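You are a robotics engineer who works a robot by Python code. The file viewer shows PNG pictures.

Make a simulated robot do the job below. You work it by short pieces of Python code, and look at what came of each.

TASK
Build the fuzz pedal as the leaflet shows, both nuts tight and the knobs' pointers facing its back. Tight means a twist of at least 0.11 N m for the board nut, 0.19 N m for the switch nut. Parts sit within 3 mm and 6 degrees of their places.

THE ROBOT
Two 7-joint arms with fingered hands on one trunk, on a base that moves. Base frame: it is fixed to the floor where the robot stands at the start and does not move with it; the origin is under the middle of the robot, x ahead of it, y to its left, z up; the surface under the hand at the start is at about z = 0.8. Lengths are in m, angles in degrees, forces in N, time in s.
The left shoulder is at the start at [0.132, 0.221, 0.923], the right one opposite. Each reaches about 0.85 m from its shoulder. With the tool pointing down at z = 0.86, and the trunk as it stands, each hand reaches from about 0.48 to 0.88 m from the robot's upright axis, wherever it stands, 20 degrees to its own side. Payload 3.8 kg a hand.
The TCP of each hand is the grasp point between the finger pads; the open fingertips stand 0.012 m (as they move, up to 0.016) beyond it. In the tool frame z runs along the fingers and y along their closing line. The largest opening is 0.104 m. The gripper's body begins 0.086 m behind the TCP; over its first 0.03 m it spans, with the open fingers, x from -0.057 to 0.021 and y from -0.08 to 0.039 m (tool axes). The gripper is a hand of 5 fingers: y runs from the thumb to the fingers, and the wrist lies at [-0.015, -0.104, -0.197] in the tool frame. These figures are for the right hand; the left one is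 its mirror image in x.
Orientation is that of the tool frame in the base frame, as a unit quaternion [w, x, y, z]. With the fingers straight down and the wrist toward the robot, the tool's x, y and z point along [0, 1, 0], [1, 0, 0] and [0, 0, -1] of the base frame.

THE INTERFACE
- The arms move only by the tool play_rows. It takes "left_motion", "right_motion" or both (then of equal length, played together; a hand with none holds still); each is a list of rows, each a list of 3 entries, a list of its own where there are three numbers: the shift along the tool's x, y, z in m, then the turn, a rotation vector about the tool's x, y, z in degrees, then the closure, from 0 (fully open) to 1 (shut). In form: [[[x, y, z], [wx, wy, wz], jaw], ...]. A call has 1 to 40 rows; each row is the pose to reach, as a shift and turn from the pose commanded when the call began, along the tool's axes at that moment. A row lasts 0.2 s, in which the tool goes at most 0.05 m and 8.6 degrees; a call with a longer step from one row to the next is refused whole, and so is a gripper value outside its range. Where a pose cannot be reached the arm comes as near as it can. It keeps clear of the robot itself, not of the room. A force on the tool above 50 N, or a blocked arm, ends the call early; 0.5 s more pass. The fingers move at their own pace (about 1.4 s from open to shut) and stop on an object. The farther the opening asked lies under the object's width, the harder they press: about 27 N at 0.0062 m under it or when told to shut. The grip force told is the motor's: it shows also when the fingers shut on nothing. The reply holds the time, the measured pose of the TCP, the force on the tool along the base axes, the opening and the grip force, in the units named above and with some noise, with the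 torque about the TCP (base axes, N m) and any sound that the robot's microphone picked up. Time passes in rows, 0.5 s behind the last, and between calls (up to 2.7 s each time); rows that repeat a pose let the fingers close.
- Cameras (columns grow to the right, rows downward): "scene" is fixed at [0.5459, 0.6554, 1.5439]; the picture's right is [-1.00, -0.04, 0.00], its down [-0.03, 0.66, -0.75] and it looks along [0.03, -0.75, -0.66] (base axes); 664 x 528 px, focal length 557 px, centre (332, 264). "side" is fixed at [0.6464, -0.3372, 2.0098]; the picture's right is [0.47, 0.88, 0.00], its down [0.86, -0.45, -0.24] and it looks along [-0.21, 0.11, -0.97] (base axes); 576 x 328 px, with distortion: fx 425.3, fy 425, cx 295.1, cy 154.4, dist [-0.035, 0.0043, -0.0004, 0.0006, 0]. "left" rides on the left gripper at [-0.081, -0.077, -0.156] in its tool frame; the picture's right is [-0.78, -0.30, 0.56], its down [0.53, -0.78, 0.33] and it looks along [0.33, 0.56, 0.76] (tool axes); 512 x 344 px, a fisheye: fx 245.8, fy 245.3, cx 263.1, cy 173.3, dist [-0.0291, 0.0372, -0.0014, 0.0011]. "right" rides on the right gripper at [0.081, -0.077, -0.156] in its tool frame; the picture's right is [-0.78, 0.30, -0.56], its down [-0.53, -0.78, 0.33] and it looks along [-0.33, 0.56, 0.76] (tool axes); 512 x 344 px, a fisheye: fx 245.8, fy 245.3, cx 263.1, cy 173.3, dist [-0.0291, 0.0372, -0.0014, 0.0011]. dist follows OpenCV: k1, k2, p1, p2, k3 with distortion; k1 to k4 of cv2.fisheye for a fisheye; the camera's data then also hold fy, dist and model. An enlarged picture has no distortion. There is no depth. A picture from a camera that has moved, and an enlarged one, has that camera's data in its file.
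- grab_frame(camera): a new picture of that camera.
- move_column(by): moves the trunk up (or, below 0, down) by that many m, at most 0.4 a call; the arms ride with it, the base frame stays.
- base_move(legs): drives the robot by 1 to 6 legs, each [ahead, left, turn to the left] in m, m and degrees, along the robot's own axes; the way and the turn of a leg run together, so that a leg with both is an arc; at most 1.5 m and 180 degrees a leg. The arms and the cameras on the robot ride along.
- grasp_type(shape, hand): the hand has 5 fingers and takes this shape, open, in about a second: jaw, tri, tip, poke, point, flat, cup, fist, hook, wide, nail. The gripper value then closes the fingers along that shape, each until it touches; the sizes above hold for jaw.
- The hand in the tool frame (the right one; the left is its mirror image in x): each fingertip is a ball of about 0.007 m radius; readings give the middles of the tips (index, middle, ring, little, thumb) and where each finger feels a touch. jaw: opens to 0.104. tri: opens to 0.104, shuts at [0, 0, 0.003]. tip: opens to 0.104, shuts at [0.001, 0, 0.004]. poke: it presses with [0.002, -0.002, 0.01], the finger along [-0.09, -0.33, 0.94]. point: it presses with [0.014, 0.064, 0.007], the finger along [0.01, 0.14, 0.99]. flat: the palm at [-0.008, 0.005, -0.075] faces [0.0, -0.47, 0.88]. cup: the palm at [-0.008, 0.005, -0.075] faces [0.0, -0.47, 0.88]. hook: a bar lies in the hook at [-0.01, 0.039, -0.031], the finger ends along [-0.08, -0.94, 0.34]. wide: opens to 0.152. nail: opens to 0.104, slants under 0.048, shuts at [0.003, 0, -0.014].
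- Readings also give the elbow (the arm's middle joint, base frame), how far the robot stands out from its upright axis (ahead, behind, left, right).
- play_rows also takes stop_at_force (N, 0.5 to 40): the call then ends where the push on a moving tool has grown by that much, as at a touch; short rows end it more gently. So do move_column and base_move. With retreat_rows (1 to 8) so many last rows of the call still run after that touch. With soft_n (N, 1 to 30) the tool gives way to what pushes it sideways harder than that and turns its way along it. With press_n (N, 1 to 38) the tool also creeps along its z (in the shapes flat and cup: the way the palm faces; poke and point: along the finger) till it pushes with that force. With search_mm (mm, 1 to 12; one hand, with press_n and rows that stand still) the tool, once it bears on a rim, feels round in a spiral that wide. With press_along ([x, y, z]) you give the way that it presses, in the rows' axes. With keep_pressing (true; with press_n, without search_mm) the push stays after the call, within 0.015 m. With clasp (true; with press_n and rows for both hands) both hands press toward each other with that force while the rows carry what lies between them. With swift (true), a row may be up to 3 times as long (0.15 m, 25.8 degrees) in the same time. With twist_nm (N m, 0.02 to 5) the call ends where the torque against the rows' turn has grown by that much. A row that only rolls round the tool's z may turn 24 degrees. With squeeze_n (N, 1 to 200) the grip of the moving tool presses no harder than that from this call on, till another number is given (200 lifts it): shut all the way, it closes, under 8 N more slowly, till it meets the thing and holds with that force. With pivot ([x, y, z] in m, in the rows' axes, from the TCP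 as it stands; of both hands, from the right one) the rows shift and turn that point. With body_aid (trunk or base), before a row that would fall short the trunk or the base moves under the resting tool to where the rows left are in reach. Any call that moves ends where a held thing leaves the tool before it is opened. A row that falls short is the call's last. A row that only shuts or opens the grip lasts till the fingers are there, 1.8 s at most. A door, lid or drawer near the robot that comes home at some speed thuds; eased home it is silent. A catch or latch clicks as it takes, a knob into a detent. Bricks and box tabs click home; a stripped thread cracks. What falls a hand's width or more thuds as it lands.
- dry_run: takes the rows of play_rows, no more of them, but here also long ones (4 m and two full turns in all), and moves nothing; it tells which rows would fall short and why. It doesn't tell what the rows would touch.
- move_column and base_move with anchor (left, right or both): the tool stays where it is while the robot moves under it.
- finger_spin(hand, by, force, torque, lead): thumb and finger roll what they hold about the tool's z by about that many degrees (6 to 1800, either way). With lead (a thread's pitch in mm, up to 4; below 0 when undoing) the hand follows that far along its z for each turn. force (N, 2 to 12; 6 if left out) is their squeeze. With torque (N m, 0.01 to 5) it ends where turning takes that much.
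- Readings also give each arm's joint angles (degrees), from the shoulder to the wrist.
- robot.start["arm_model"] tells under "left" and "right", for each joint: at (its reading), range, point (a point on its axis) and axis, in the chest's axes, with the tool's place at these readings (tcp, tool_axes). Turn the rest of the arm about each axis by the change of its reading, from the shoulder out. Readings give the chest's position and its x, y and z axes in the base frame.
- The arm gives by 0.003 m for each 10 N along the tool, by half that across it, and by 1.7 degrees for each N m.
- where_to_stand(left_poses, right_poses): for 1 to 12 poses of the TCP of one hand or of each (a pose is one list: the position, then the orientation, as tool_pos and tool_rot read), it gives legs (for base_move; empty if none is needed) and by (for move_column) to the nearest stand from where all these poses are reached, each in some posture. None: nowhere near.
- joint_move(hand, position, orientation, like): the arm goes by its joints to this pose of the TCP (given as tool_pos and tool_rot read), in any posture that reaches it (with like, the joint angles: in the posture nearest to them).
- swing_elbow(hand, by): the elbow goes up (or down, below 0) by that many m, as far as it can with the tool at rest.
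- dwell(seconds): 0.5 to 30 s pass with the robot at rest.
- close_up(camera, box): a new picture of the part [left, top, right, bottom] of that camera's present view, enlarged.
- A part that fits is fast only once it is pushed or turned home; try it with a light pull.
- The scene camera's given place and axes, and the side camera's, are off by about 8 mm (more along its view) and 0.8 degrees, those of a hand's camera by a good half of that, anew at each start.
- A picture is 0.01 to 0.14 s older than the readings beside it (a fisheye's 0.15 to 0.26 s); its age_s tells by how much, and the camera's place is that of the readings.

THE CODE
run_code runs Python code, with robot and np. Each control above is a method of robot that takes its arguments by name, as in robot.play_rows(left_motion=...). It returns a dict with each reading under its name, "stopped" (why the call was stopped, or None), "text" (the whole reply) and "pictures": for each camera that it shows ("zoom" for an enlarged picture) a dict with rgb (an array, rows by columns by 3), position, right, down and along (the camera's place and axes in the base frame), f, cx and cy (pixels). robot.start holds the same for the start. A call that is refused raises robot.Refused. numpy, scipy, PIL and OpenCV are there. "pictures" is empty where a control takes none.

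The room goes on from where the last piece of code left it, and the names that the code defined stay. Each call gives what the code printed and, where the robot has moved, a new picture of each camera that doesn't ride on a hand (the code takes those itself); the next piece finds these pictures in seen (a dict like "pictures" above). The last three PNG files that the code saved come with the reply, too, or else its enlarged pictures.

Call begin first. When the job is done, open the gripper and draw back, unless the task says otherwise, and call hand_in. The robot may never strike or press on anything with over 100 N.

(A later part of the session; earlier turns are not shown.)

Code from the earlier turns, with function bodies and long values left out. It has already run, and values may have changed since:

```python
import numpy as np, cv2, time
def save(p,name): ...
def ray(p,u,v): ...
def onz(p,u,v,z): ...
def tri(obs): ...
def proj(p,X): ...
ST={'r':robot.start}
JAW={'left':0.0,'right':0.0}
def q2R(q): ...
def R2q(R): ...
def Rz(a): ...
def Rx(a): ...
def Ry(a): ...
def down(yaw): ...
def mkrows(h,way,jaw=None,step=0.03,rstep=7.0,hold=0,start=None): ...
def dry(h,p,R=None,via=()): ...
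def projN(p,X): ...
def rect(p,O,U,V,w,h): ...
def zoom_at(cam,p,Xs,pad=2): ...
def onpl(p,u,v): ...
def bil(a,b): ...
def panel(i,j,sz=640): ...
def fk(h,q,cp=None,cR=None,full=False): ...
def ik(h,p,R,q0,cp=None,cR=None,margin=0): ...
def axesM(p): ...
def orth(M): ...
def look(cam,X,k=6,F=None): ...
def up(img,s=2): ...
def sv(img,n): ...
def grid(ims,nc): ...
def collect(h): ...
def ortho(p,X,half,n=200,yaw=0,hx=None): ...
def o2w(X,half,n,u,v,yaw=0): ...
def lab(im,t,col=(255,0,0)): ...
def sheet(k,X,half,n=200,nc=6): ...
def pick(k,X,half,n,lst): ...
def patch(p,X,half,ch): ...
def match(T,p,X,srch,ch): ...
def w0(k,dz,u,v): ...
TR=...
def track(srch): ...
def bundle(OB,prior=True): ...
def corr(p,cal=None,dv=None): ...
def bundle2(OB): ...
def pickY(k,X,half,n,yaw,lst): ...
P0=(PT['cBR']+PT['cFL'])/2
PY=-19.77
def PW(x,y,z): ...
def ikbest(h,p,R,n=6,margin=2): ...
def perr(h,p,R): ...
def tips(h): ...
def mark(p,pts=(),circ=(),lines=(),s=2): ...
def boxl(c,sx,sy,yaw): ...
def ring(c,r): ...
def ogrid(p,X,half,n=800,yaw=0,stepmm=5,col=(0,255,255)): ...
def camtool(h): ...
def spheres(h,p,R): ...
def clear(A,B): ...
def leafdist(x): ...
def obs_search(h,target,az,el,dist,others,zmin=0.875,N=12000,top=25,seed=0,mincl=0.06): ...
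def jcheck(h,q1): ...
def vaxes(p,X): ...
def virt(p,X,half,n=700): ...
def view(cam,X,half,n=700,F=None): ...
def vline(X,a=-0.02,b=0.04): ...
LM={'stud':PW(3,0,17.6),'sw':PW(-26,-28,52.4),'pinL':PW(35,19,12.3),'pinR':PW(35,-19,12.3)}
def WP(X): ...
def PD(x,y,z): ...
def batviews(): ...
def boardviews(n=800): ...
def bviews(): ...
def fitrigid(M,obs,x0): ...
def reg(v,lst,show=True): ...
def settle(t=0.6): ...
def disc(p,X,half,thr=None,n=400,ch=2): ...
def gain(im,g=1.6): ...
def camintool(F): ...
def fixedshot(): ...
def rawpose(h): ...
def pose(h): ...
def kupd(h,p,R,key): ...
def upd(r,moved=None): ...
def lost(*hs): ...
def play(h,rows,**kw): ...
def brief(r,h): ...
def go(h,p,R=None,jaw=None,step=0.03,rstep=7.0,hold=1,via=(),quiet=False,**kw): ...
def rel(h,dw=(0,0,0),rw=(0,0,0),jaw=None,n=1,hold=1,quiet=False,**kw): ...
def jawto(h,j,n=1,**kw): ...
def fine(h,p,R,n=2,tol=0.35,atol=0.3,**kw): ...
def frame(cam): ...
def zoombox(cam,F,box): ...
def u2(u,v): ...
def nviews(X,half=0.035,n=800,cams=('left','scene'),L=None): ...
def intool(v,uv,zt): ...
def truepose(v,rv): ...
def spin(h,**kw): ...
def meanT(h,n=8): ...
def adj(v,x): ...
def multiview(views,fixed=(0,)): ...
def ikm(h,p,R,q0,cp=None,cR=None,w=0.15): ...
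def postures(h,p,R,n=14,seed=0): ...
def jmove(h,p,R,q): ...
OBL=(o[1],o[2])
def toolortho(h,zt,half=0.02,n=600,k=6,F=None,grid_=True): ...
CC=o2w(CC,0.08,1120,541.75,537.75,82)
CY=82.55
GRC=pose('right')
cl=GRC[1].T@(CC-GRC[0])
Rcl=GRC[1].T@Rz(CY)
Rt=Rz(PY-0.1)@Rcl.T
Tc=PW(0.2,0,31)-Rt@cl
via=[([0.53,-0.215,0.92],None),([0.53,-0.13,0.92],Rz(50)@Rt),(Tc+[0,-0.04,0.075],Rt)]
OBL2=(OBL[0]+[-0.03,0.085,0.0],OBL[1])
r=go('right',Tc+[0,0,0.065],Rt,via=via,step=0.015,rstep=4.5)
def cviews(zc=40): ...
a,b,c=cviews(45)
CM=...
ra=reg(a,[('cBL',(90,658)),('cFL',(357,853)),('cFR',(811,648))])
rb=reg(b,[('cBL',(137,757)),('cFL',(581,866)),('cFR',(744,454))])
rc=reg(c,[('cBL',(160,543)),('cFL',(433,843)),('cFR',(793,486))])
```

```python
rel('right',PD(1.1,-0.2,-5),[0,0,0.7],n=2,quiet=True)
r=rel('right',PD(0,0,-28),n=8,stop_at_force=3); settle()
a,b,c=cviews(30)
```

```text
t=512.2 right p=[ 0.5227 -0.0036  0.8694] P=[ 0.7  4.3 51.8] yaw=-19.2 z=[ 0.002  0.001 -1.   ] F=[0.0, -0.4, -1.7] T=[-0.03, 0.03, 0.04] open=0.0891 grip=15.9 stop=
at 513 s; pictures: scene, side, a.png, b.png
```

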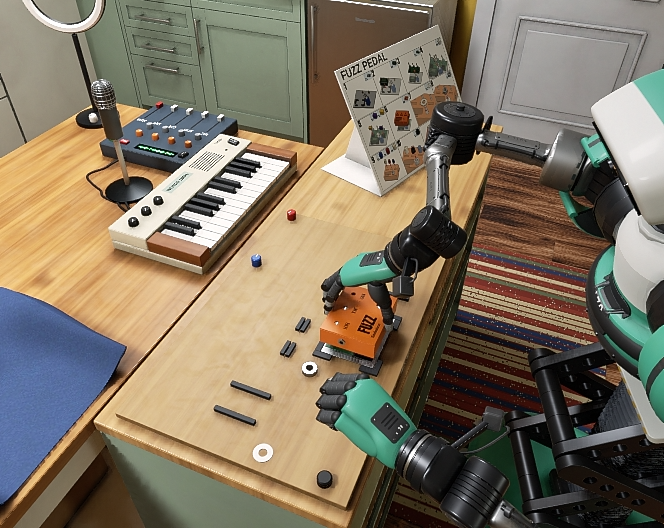

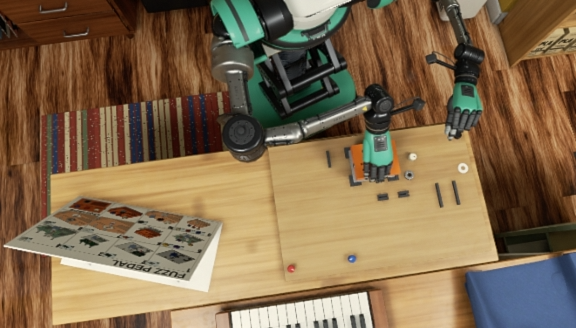

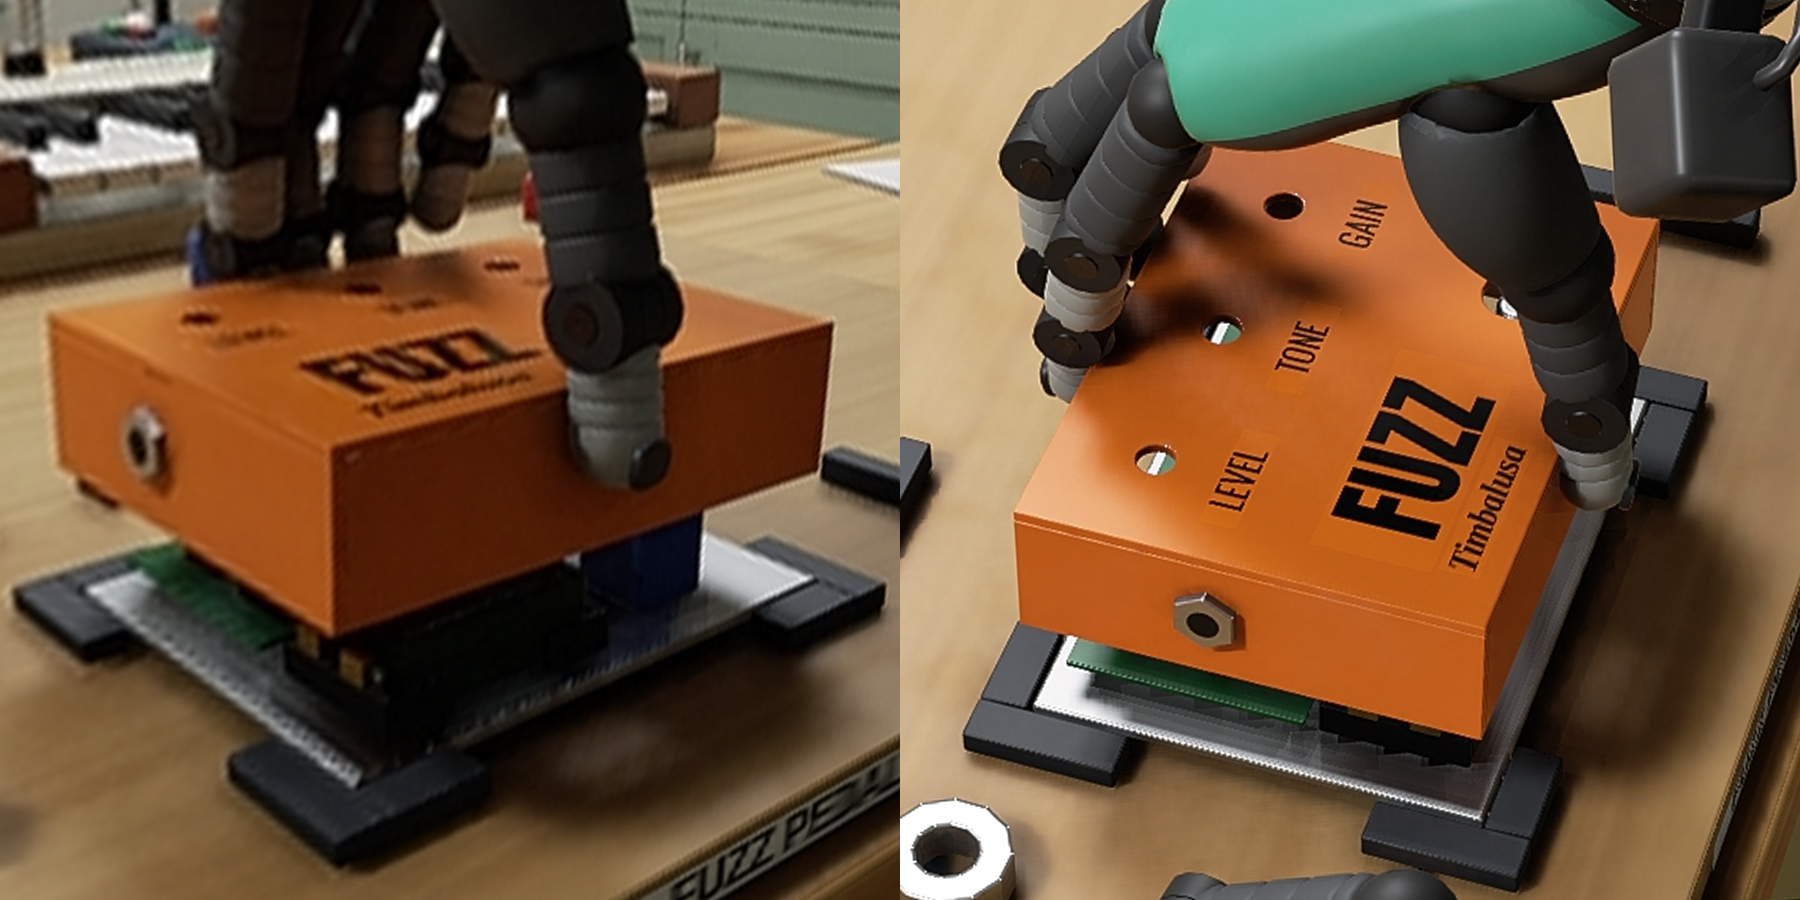

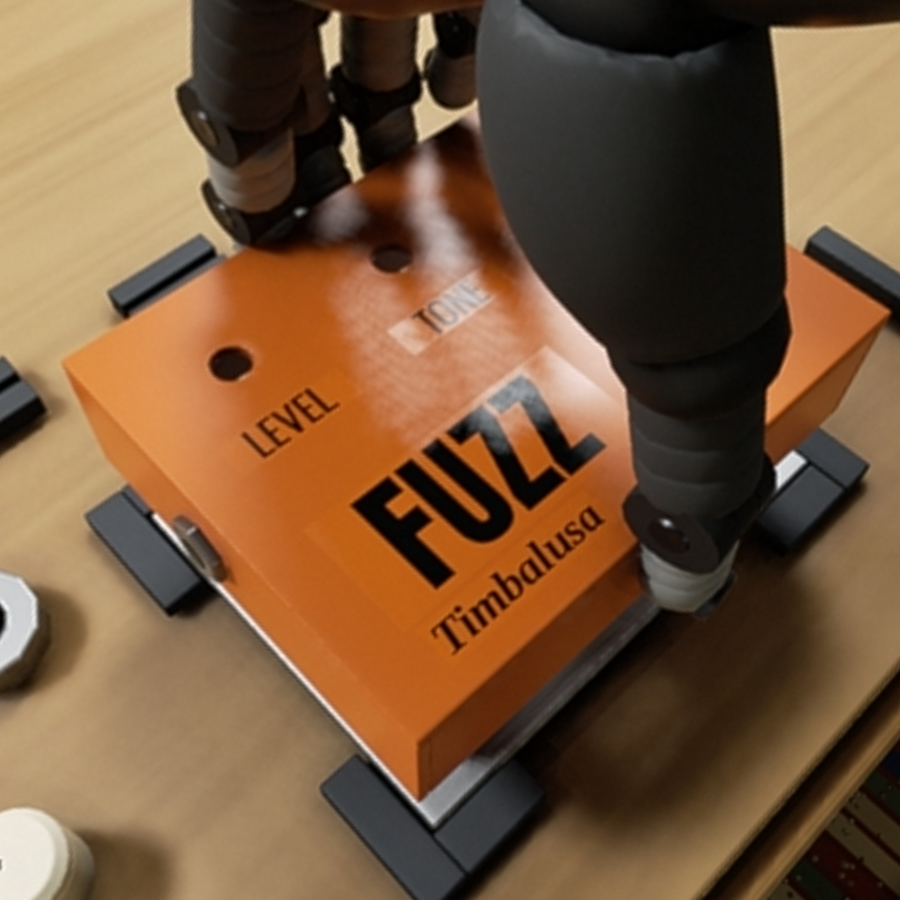

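```python
ra=reg(a,[('cBL',(84,589)),('cFL',(357,789)),('cFR',(816,577))]); rb=reg(b,[('cBL',(133,708)),('cFL',(582,819)),('cFR',(747,401))]); rc=reg(c,[('cFL',(432,827)),('cFR',(808,464))])
x=fitrigid(CM,[(ra,[('tBL',(48,316)),('tFL',(326,447)),('tFR',(835,321)),('bBL',(54,468)),('bFL',(333,639)),('bFR',(823,473))]),
(rb,[('tBL',(114,513)),('tFL',(585,628)),('bBL',(120,623)),('bFL',(580,741)),('h1',(255,460)),('h2',(322,329)),('h3',(385,206))]),
(rc,[('tBL',(62,362)),('tFL',(416,742)),('tFR',(891,313)),('bFL',(419,801)),('h1',(231,364)),('h2',(391,258))])],[0,0,57,0,0,0]); print(WP(pose('right')[0]))
v=view('left',PW(-85,0,-12),0.1,800); sv(v['rgb'],'a.png')
```

```text
reg [[-1.1, -0.1], [1.8, 1.4], [-0.8, -1.5]] [ 4.7 -3.2 -4.3  1.7  0.1  0.1]
  reg [[0.7, 1.7], [-0.3, -1.8], [-0.4, 0.1]] [ 0.1 -3.3 -3.5  0.1  0.4  0.2]
  reg [[0.2, -1.0], [0.1, 0.9]] [ 1.7  0.4  2.1 -0.   1.6  0.4]
pose [ 0.26  1.69 56.99  1.75  0.32 -0.26] res [[-1.0, -0.0], [7.0, 1.0], [3.0, 1.0], [5.0, -0.0], [2.0, -1.0], [-1.0, -2.0], [-4.0, 0.0], [-1.0, -0.0], [-2.0, 2.0], [1.0, -2.0], [-1.0, -0.0], [-2.0, 1.0], [-3.0, 1.0], [-1.0, -2.0], [-1.0, 3.0], [2.0, 0.0], [-2.0, 3.0], [1.0, -1.0], [2.0, 0.0]]
[ 0.4718  4.7841 51.8315]
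at 513 s; pictures: a.png
```

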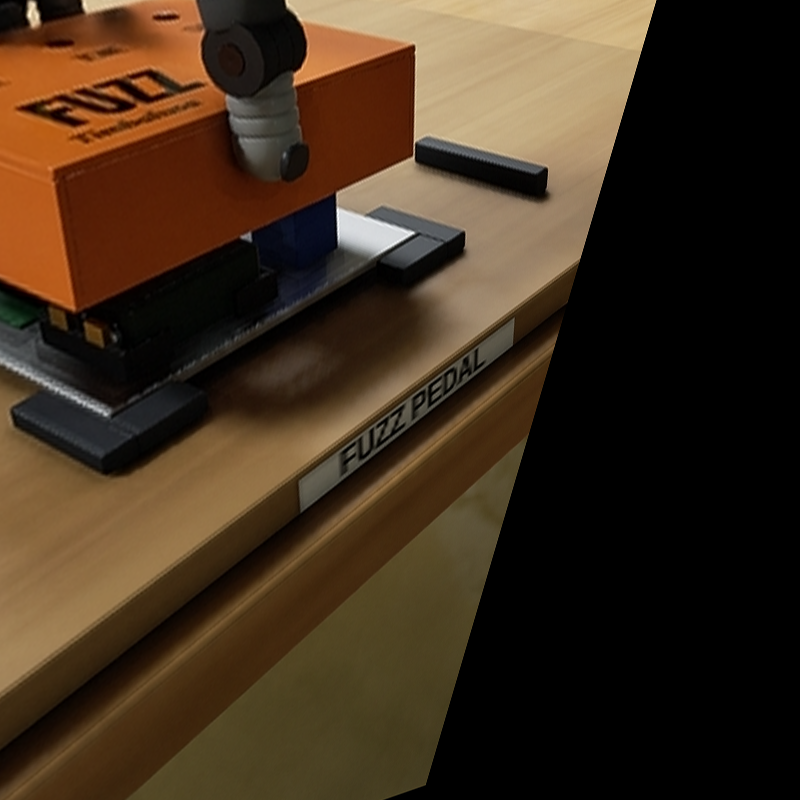

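```python
rel('right',PD(0,-1.6,0),PD(-1500,0,100),n=2,quiet=True)
r=rel('right',PD(0,0,-14),n=10,stop_at_force=3); settle(); brief(ST['r'],'right')
a,b,c=cviews(30)
```

```text
t=515.9 right p=[ 0.5222 -0.0042  0.8558] P=[ 0.4  3.5 38.2] yaw=-19.3 z=[-0.009 -0.02  -1.   ] F=[-0.8, -0.3, -1.9] T=[0.02, -0.03, -0.01] open=0.0891 grip=15.7 stop=
t=516.5 right p=[ 0.5222 -0.0042  0.8558] P=[ 0.4  3.5 38.2] yaw=-19.3 z=[-0.009 -0.02  -1.   ] F=[-0.17, -0.85, -1.24] T=[0.02, -0.02, -0.04] open=0.0891 grip=16.3 stop=
at 517 s; pictures: scene, side, a.png, b.png
```

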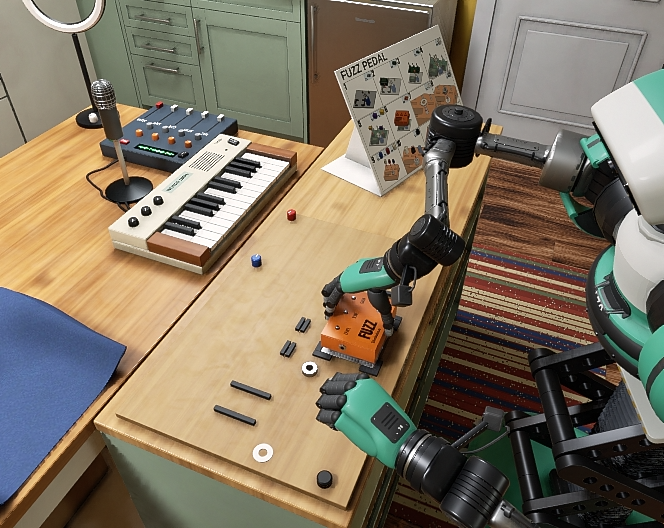

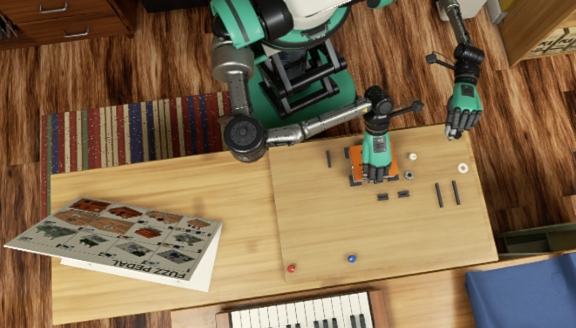

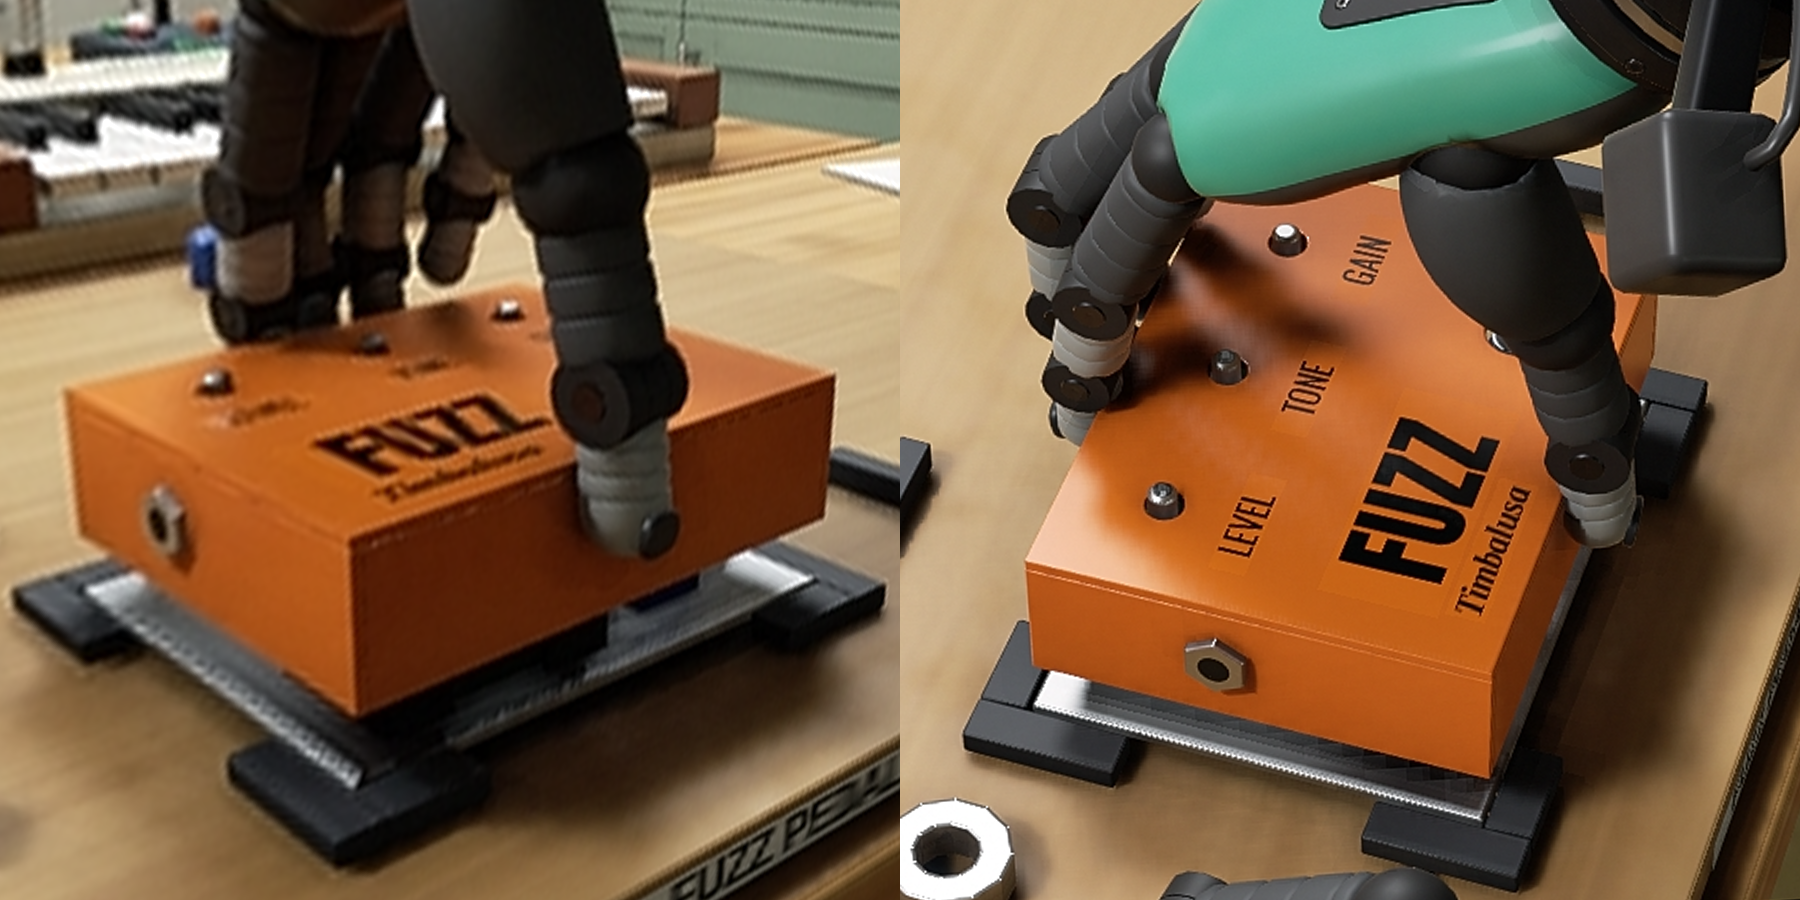

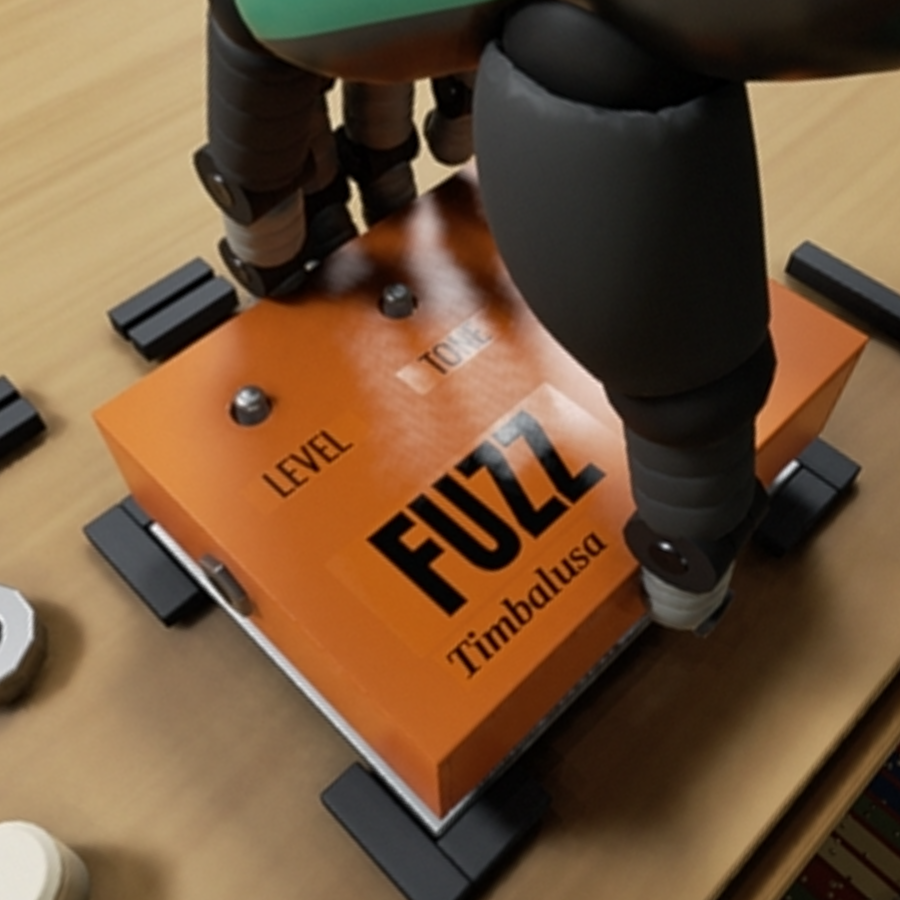

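```python
r=rel('right',PD(0.2,0.2,-15),n=12,stop_at_force=4); settle(); brief(ST['r'],'right')
a,b,c=cviews(25)
```

```text
t=519.7 right p=[ 0.5226 -0.0041  0.8447] P=[ 0.7  3.8 27.1] yaw=-19.2 z=[-0.007 -0.018 -1.   ] F=[0.7, 0.1, -0.6] T=[0.01, -0.05, 0.02] open=0.0882 grip=16.4 stop=stopped in row 13 (right hand): the force on the tool changed by as mu
t=520.3 right p=[ 0.5226 -0.0041  0.8447] P=[ 0.7  3.8 27.1] yaw=-19.2 z=[-0.007 -0.018 -1.   ] F=[0.37, -0.09, -0.25] T=[-0.03, -0.01, 0.02] open=0.0875 grip=15.6 stop=
at 520 s; pictures: scene, side, a.png, b.png
```

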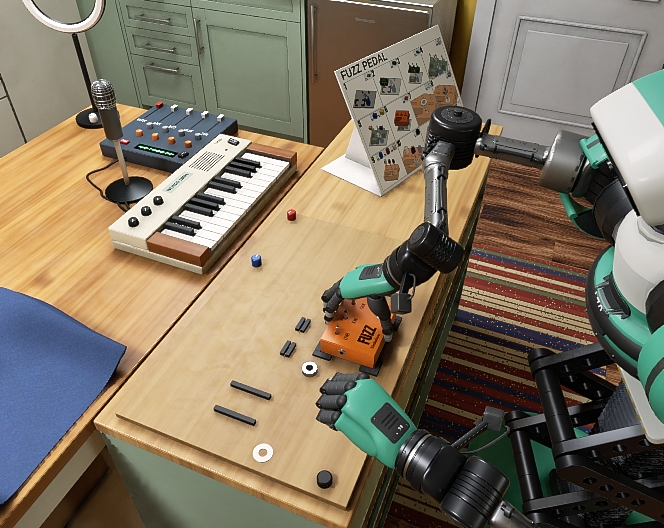

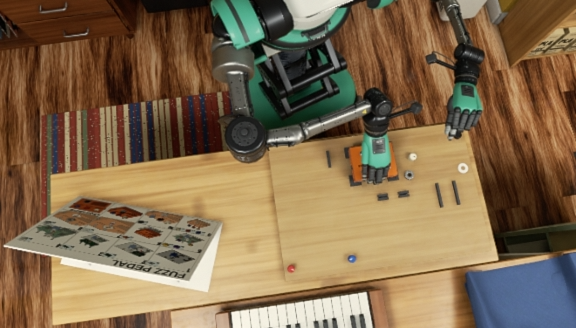

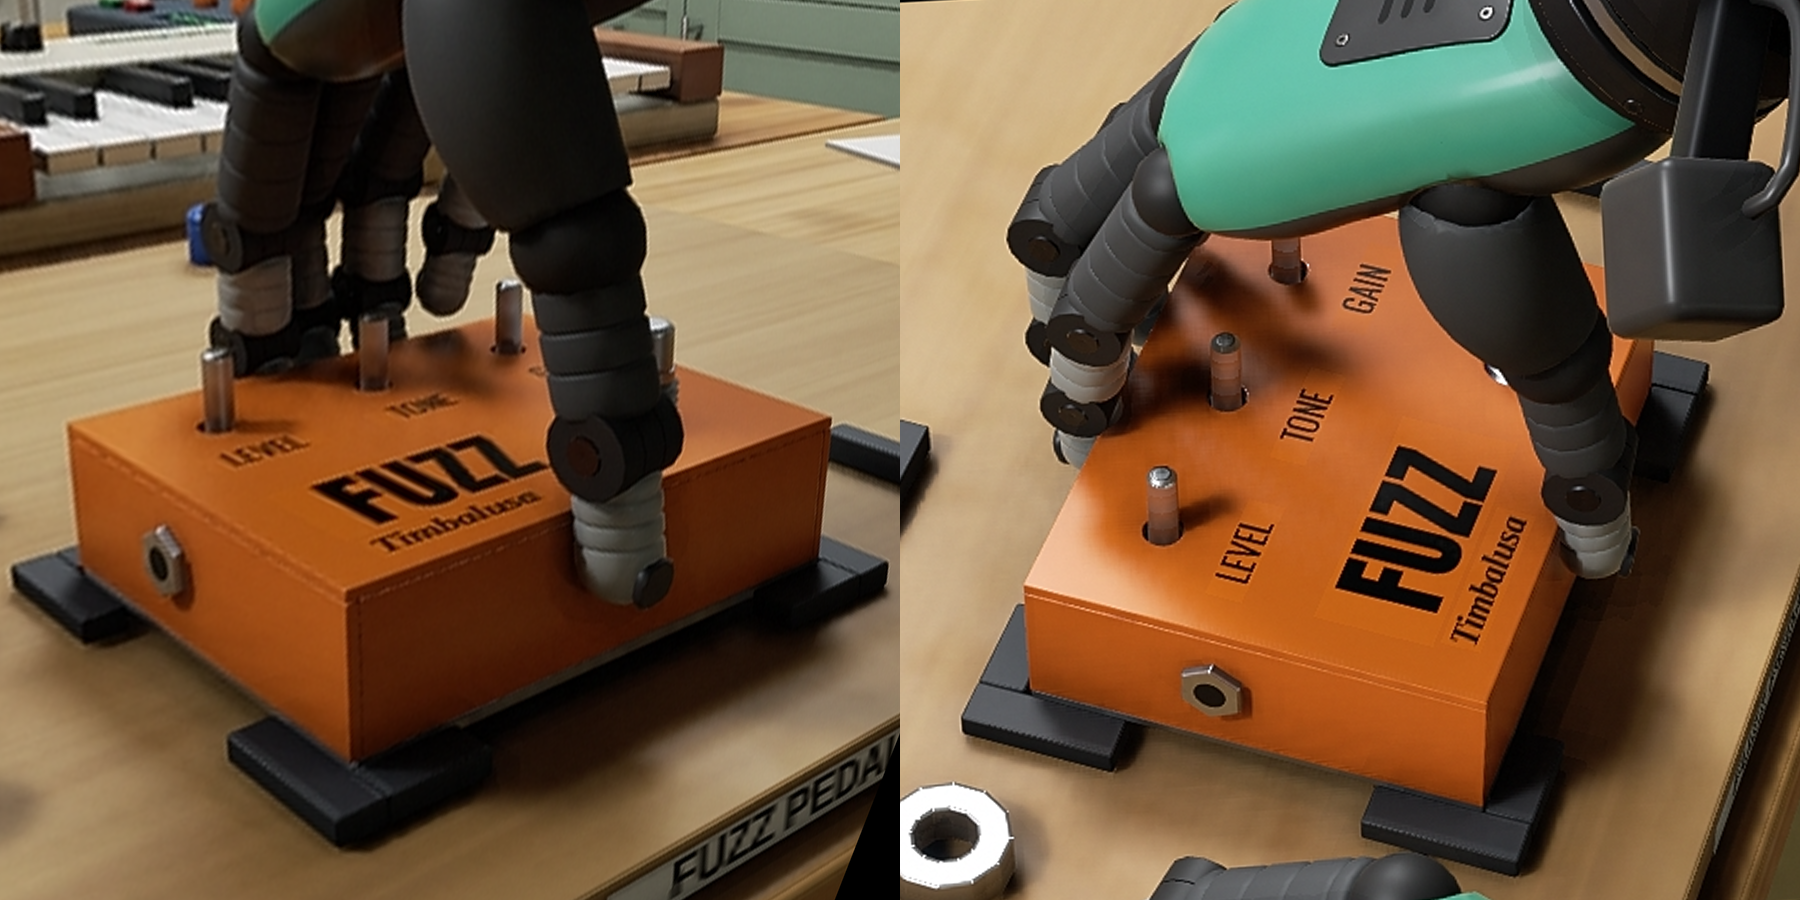

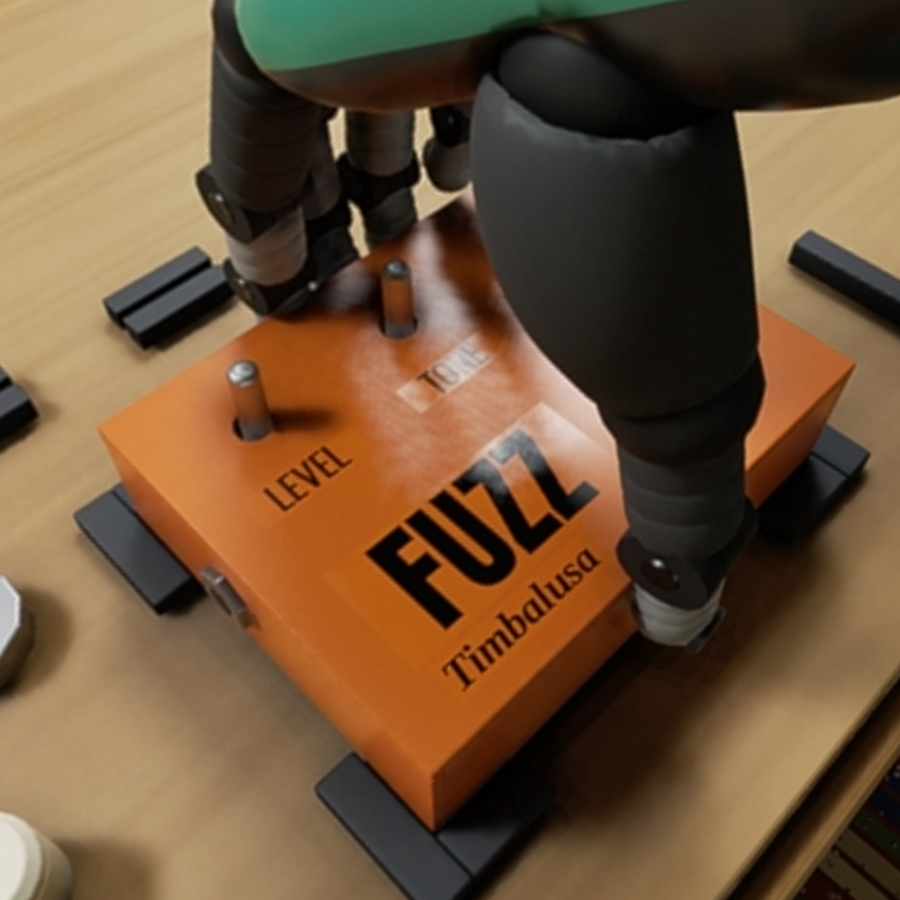

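```python
r=rel('right',n=1,hold=7,press_n=5)
r=jawto('right',0.0,2); brief(r,'right'); print(r.get('right_touch'))
r=rel('right',[0,0,0.02],n=5,stop_at_force=5)
r=rel('right',[0,0,0.08],n=6)
r=go('right',[0.60,-0.17,0.97],down(30),step=0.02,rstep=5)
upd(robot.grasp_type(shape='tip',hand='right')); jawto('right',0.8); settle(); print(ST['r']['right_joint angles'])
a=view('left',PW(0,0,25),0.08,900); b=view('scene',PW(0,0,25),0.08,900); c=view('right',PW(0,0,25),0.08,900)
sv(np.hstack([a['rgb'],b['rgb']]),'a.png'); sv(c['rgb'],'b.png')
SW=LM['sw']
oth=[spheres('left',SW+[0,0,z],down(-10)) for z in (-0.015,0.04)]
res=obs_search('right',SW-[0,0,0.005],(-75,-35),(15,30),(0.22,0.36),oth,N=30000,mincl=0.05,top=40)
```

```text
t=522.0 right p=[ 0.5215 -0.0037  0.8425] P=[-0.4  3.8 24.9] yaw=-19.2 z=[-0.002 -0.021 -1.   ] F=[0.49, 0.86, 2.87] T=[-0.04, -0.04, -0.02] open=0.0876 grip=16.0 stop=
t=524.1 right p=[ 0.5219 -0.0038  0.8429] P=[ 0.   3.8 25.3] yaw=-19.2 z=[-0.004 -0.021 -1.   ] F=[-0.04, 0.14, -0.15] T=[0.01, -0.03, 0.0] open=0.1014 grip=0.1 stop=
None
t=525.5 right p=[ 0.5219 -0.0043  0.8619] P=[ 0.2  3.3 44.3] yaw=-19.2 z=[-0.004 -0.021 -1.   ] F=[0.1, 0.2, -0.5] T=[0.01, -0.01, -0.03] open=0.1014 grip=0.1 stop=
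t=527.5 right p=[ 0.522  -0.004   0.9413] P=[  0.1   3.7 123.7] yaw=-19.2 z=[-0.005 -0.021 -1.   ] F=[-0.4, 0.1, 0.2] T=[0.0, -0.02, 0.0] open=0.1014 grip=0.0 stop=
t=530.2 right p=[ 0.5999 -0.1704  0.9688] P=[ 129.7 -126.6  151.2] yaw=30.0 z=[ 0.001 -0.001 -1.   ] F=[-1.3, -0.1, 0.0] T=[0.01, -0.03, 0.0] open=0.1014 grip=0.0 stop=
[114.0, 54.7, -77.7, 97.2, 88.7, -71.1, 13.9]
cam [ 0.554 -0.211  0.975] tcp [ 0.641 -0.057  0.9  ] z [-0.05  0.7  -0.71] uv [-189.    4.] clear 0.08 q [ 77.  30. -45.  63. 129. -69. -62.] elbow [ 0.33 -0.35  0.92]
cam [ 0.551 -0.216  0.975] tcp [ 0.616 -0.048  0.909] z [-0.11  0.69 -0.72] uv [-154.    2.] clear 0.053 q [ 80.  28. -46.  61. 132. -78. -70.] elbow [ 0.34 -0.34  0.92]
cam [ 0.583 -0.211  0.961] tcp [ 0.634 -0.03   0.923] z [-0.2   0.8  -0.57] uv [-184.   28.] clear 0.068 q [ 84.  18. -45.  42. 139. -86. -76.] elbow [ 0.36 -0.29  0.94]
cam [ 0.565 -0.223  0.969] tcp [ 0.612 -0.041  0.929] z [-0.22  0.79 -0.57] uv [-159.   42.] clear 0.05 q [ 80.  22. -42.  52. 138. -84. -71.] elbow [ 0.35 -0.32  0.92]
at 534 s; pictures: scene, side, a.png, b.png
```

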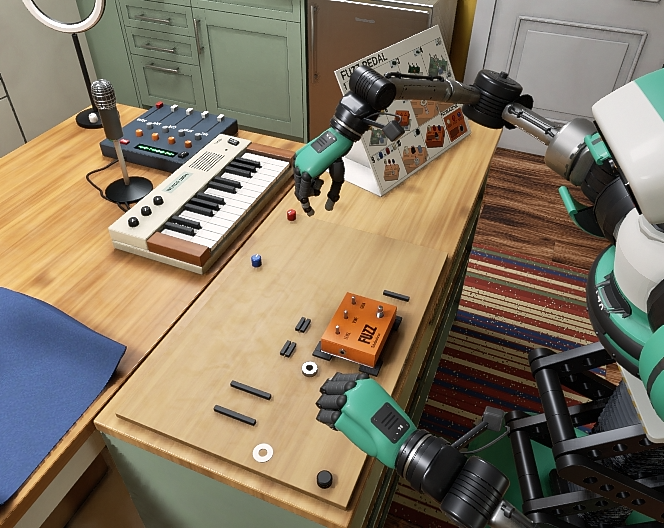

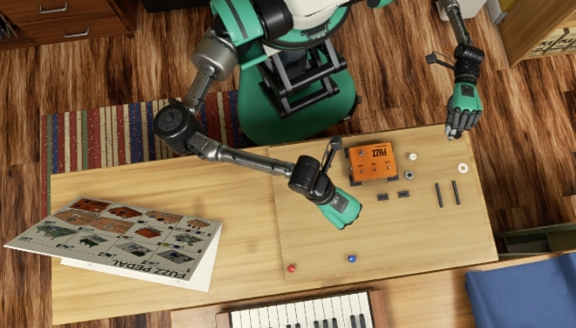

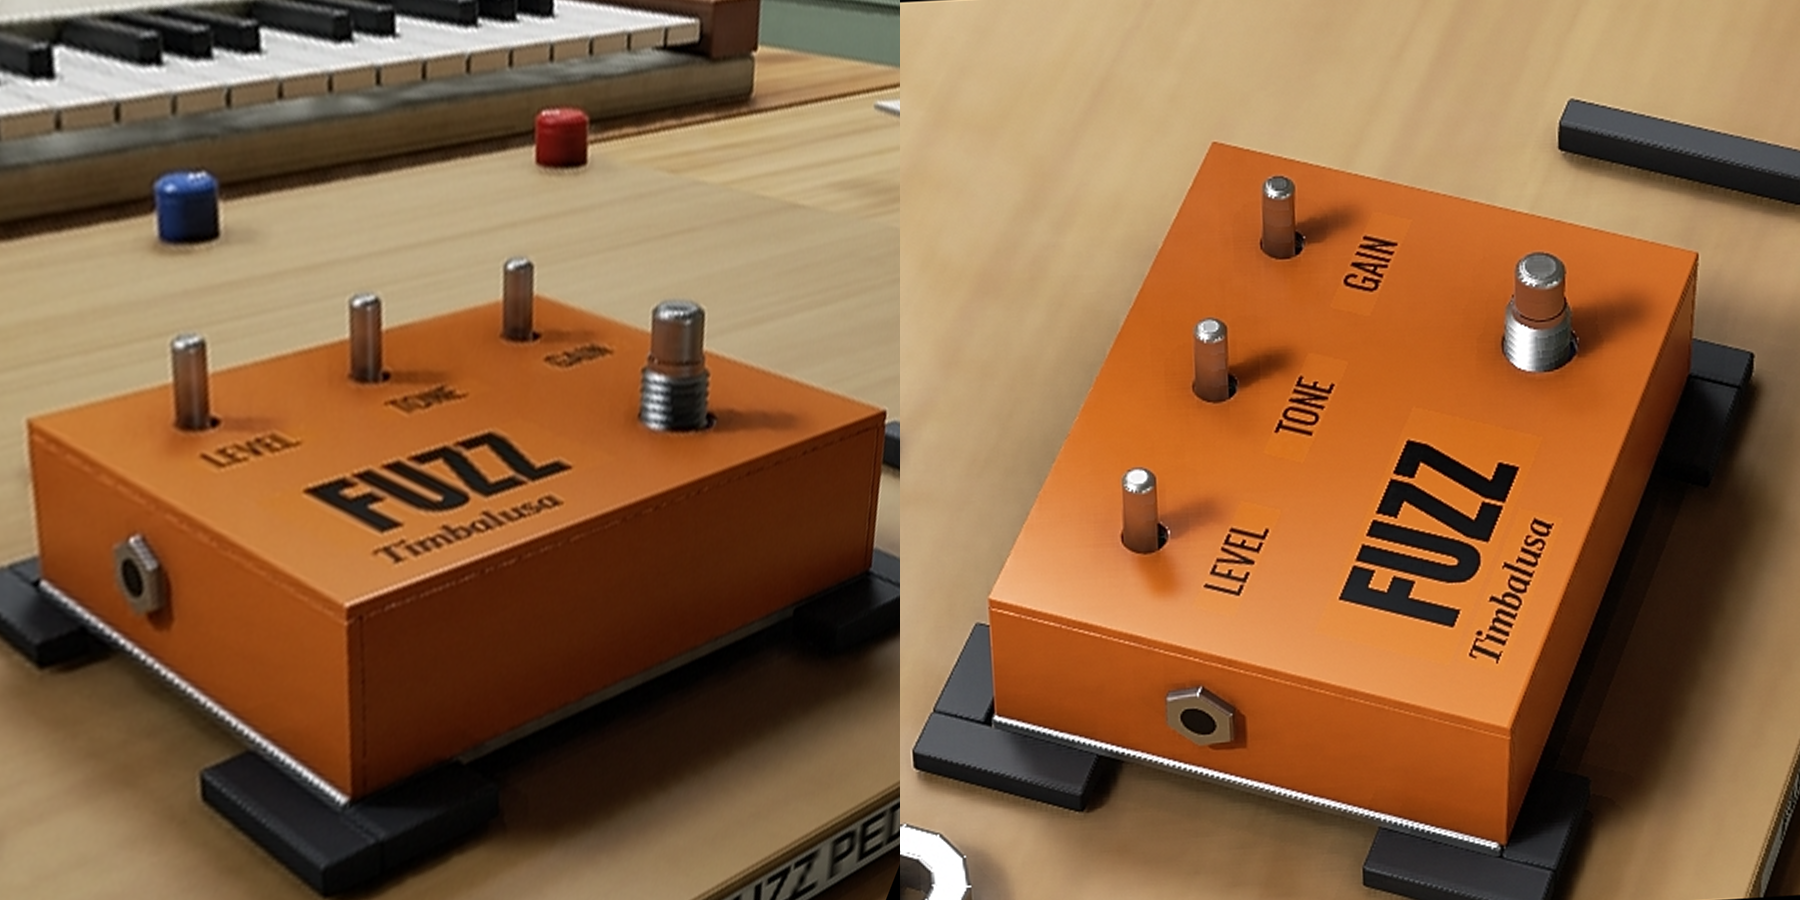

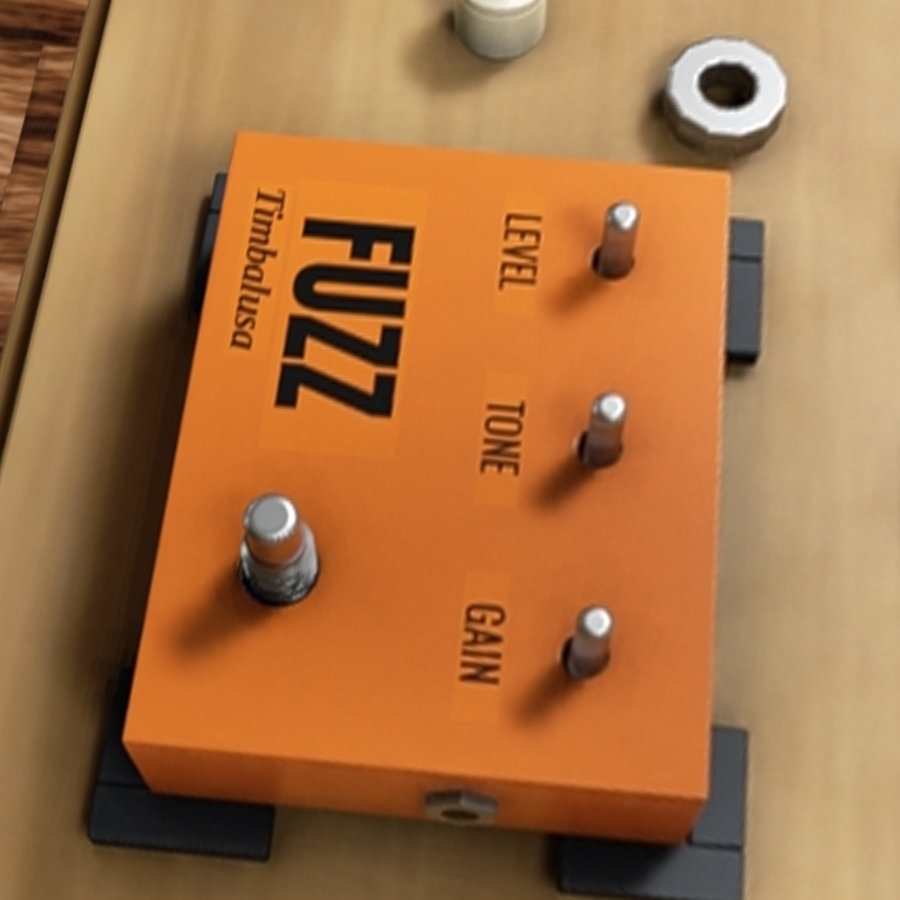

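```python
LM.update(multiview([(b,{'sw':(640,265),'s1':(238,477),'s2':(310,326),'s3':(379,184),'tBL':(89,599),'tFL':(610,726),'tFR':(799,253),'tBR':(313,142)}),
 (a,{'sw':(678,305),'s1':(188,338),'s2':(365,297),'s3':(518,261),'tBL':(26,419),'tFL':(346,607),'tFR':(886,412),'tBR':(536,295)}),
 (c,{'sw':(270,516),'s1':(623,213),'s2':(610,406),'s3':(594,621),'tBL':(731,171),'tFL':(237,131),'tFR':(122,741),'tBR':(709,797)})]))
o=res[0][0]; OBR=(o[1]+[0.0,-0.01,0.0],o[2])
print(dry('right',*OBR,via=[(OBR[0]+[0,-0.04,0.06],OBR[1])]).split('\n')[0])
r=go('right',OBR[0]+[0,-0.04,0.06],OBR[1],step=0.02,rstep=5); print(r['right_joint angles'],r['right_elbow'])
r=go('right',*OBR,step=0.015); print(r['right_joint angles'],r['right_elbow'])
WA=TR['washer'][1].copy()
print(dry('left',WA+[0,0,0.01],down(0),via=[([0.60,0.22,0.96],down(0))]).split('\n')[0])
r=go('left',[0.62,0.22,0.96],down(0),step=0.02,rstep=5); print(r['left_joint angles'],r['left_elbow'])
```

```text
rms mm 0.16
  s1 [25.7 37.5 47.6]
  s2 [26.  -0.5 47.6]
  s3 [ 26.  -38.2  47.6]
  sw [-26.1 -28.1  52.9]
  tBL [45.8 59.2 32.3]
  tBR [ 46.5 -60.3  31.9]
  tFL [-47.6  58.5  32.2]
  tFR [-47.1 -60.6  31.7]
every row is in reach
t=537.9 right p=[ 0.6417 -0.1078  0.9604] P=[147.9 -53.5 142.8] yaw=72.1 z=[-0.054  0.703 -0.709] F=[0.8, 0.4, 0.5] T=[0.04, 0.0, 0.03] open=0.0207 grip=0.0 stop=
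[88.2, 36.8, -53.0, 57.7, 141.0, -74.4, -62.7] [0.3326, -0.381, 0.9594]
t=539.5 right p=[ 0.6417 -0.0676  0.9008] P=[134.3 -15.7  83.2] yaw=72.2 z=[-0.054  0.7   -0.712] F=[0.3, -0.7, -1.0] T=[0.02, -0.01, 0.04] open=0.0207 grip=0.0 stop=
[83.3, 33.6, -55.4, 58.7, 140.5, -69.1, -67.6] [0.3296, -0.3673, 0.9351]
every row is in reach
t=543.2 left p=[0.6206 0.2202 0.96  ] P=[ 17.1 248.1 142.4] yaw=-0.0 z=[ 0.001  0.003 -1.   ] F=[0.4, -1.0, -0.4] T=[-0.01, 0.01, 0.02] open=0.0203 grip=0.0 stop=
[83.7, 37.8, -35.4, 98.5, 46.5, -102.0, 33.2] [0.3261, 0.3854, 0.9486]
at 543 s; pictures: scene, side
```

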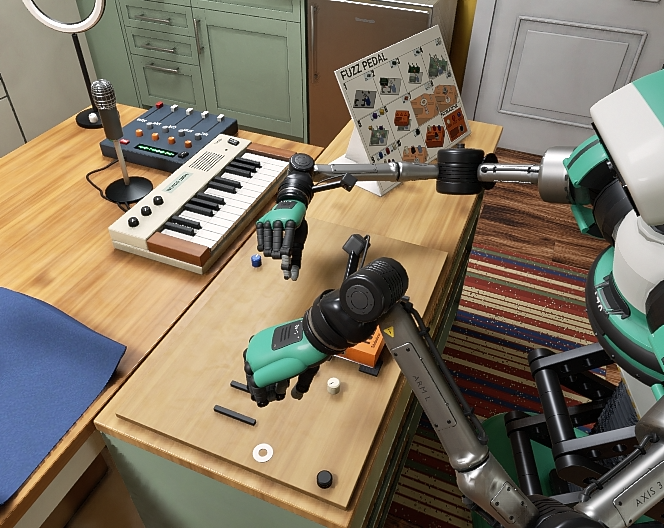

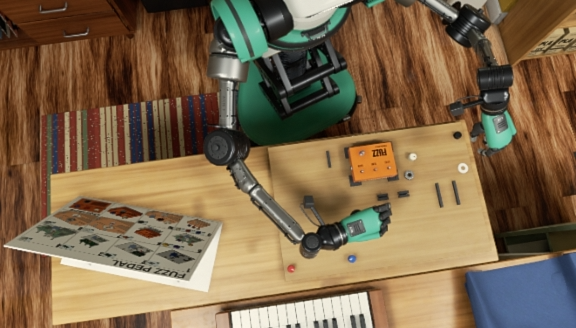

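```python
lost('left'); upd(robot.grasp_type(shape='nail',hand='left')); JAW['left']=0
Rw=down(-20)
r=go('left',WA+[0,0,0.035],Rw,jaw=0.62,step=0.015,hold=4); settle(); print(ST['r']['left_fingertips'],ST['r']['left_elbow'])
F=frame('left'); z=look('left',WA,5,F); sv(ogrid(z,WA,0.03,600,-20),'a.png')
p,R=pose('left'); v=view('right',p+[0,0,0.01],0.06,800)
L=[[p+R@np.array([0,-0.06,zz]),p+R@np.array([0,0.06,zz])] for zz in (0,-0.005,-0.01,-0.02)]
sv(mark(v,circ=[(t,0.007) for t in tips('left')[[0,4]]],lines=L,s=1),'b.png')
```

```text
t=546.8 left p=[0.6577 0.2247 0.8502] P=[ 50.5 264.7  32.6] yaw=-19.8 z=[-0.001 -0.001 -1.   ] F=[0.25, -0.22, 0.08] T=[0.03, -0.03, -0.01] open=0.0401 grip=0.1 stop=
[[-0.002, 0.0271, -0.014], [0.0087, -0.0039, -0.0468], [0.0252, -0.0071, -0.0542], [0.0366, -0.0084, -0.062], [-0.0014, -0.0288, -0.0146]] [0.3002, 0.3874, 0.9051]
at 547 s; pictures: scene, side, a.png, b.png
```

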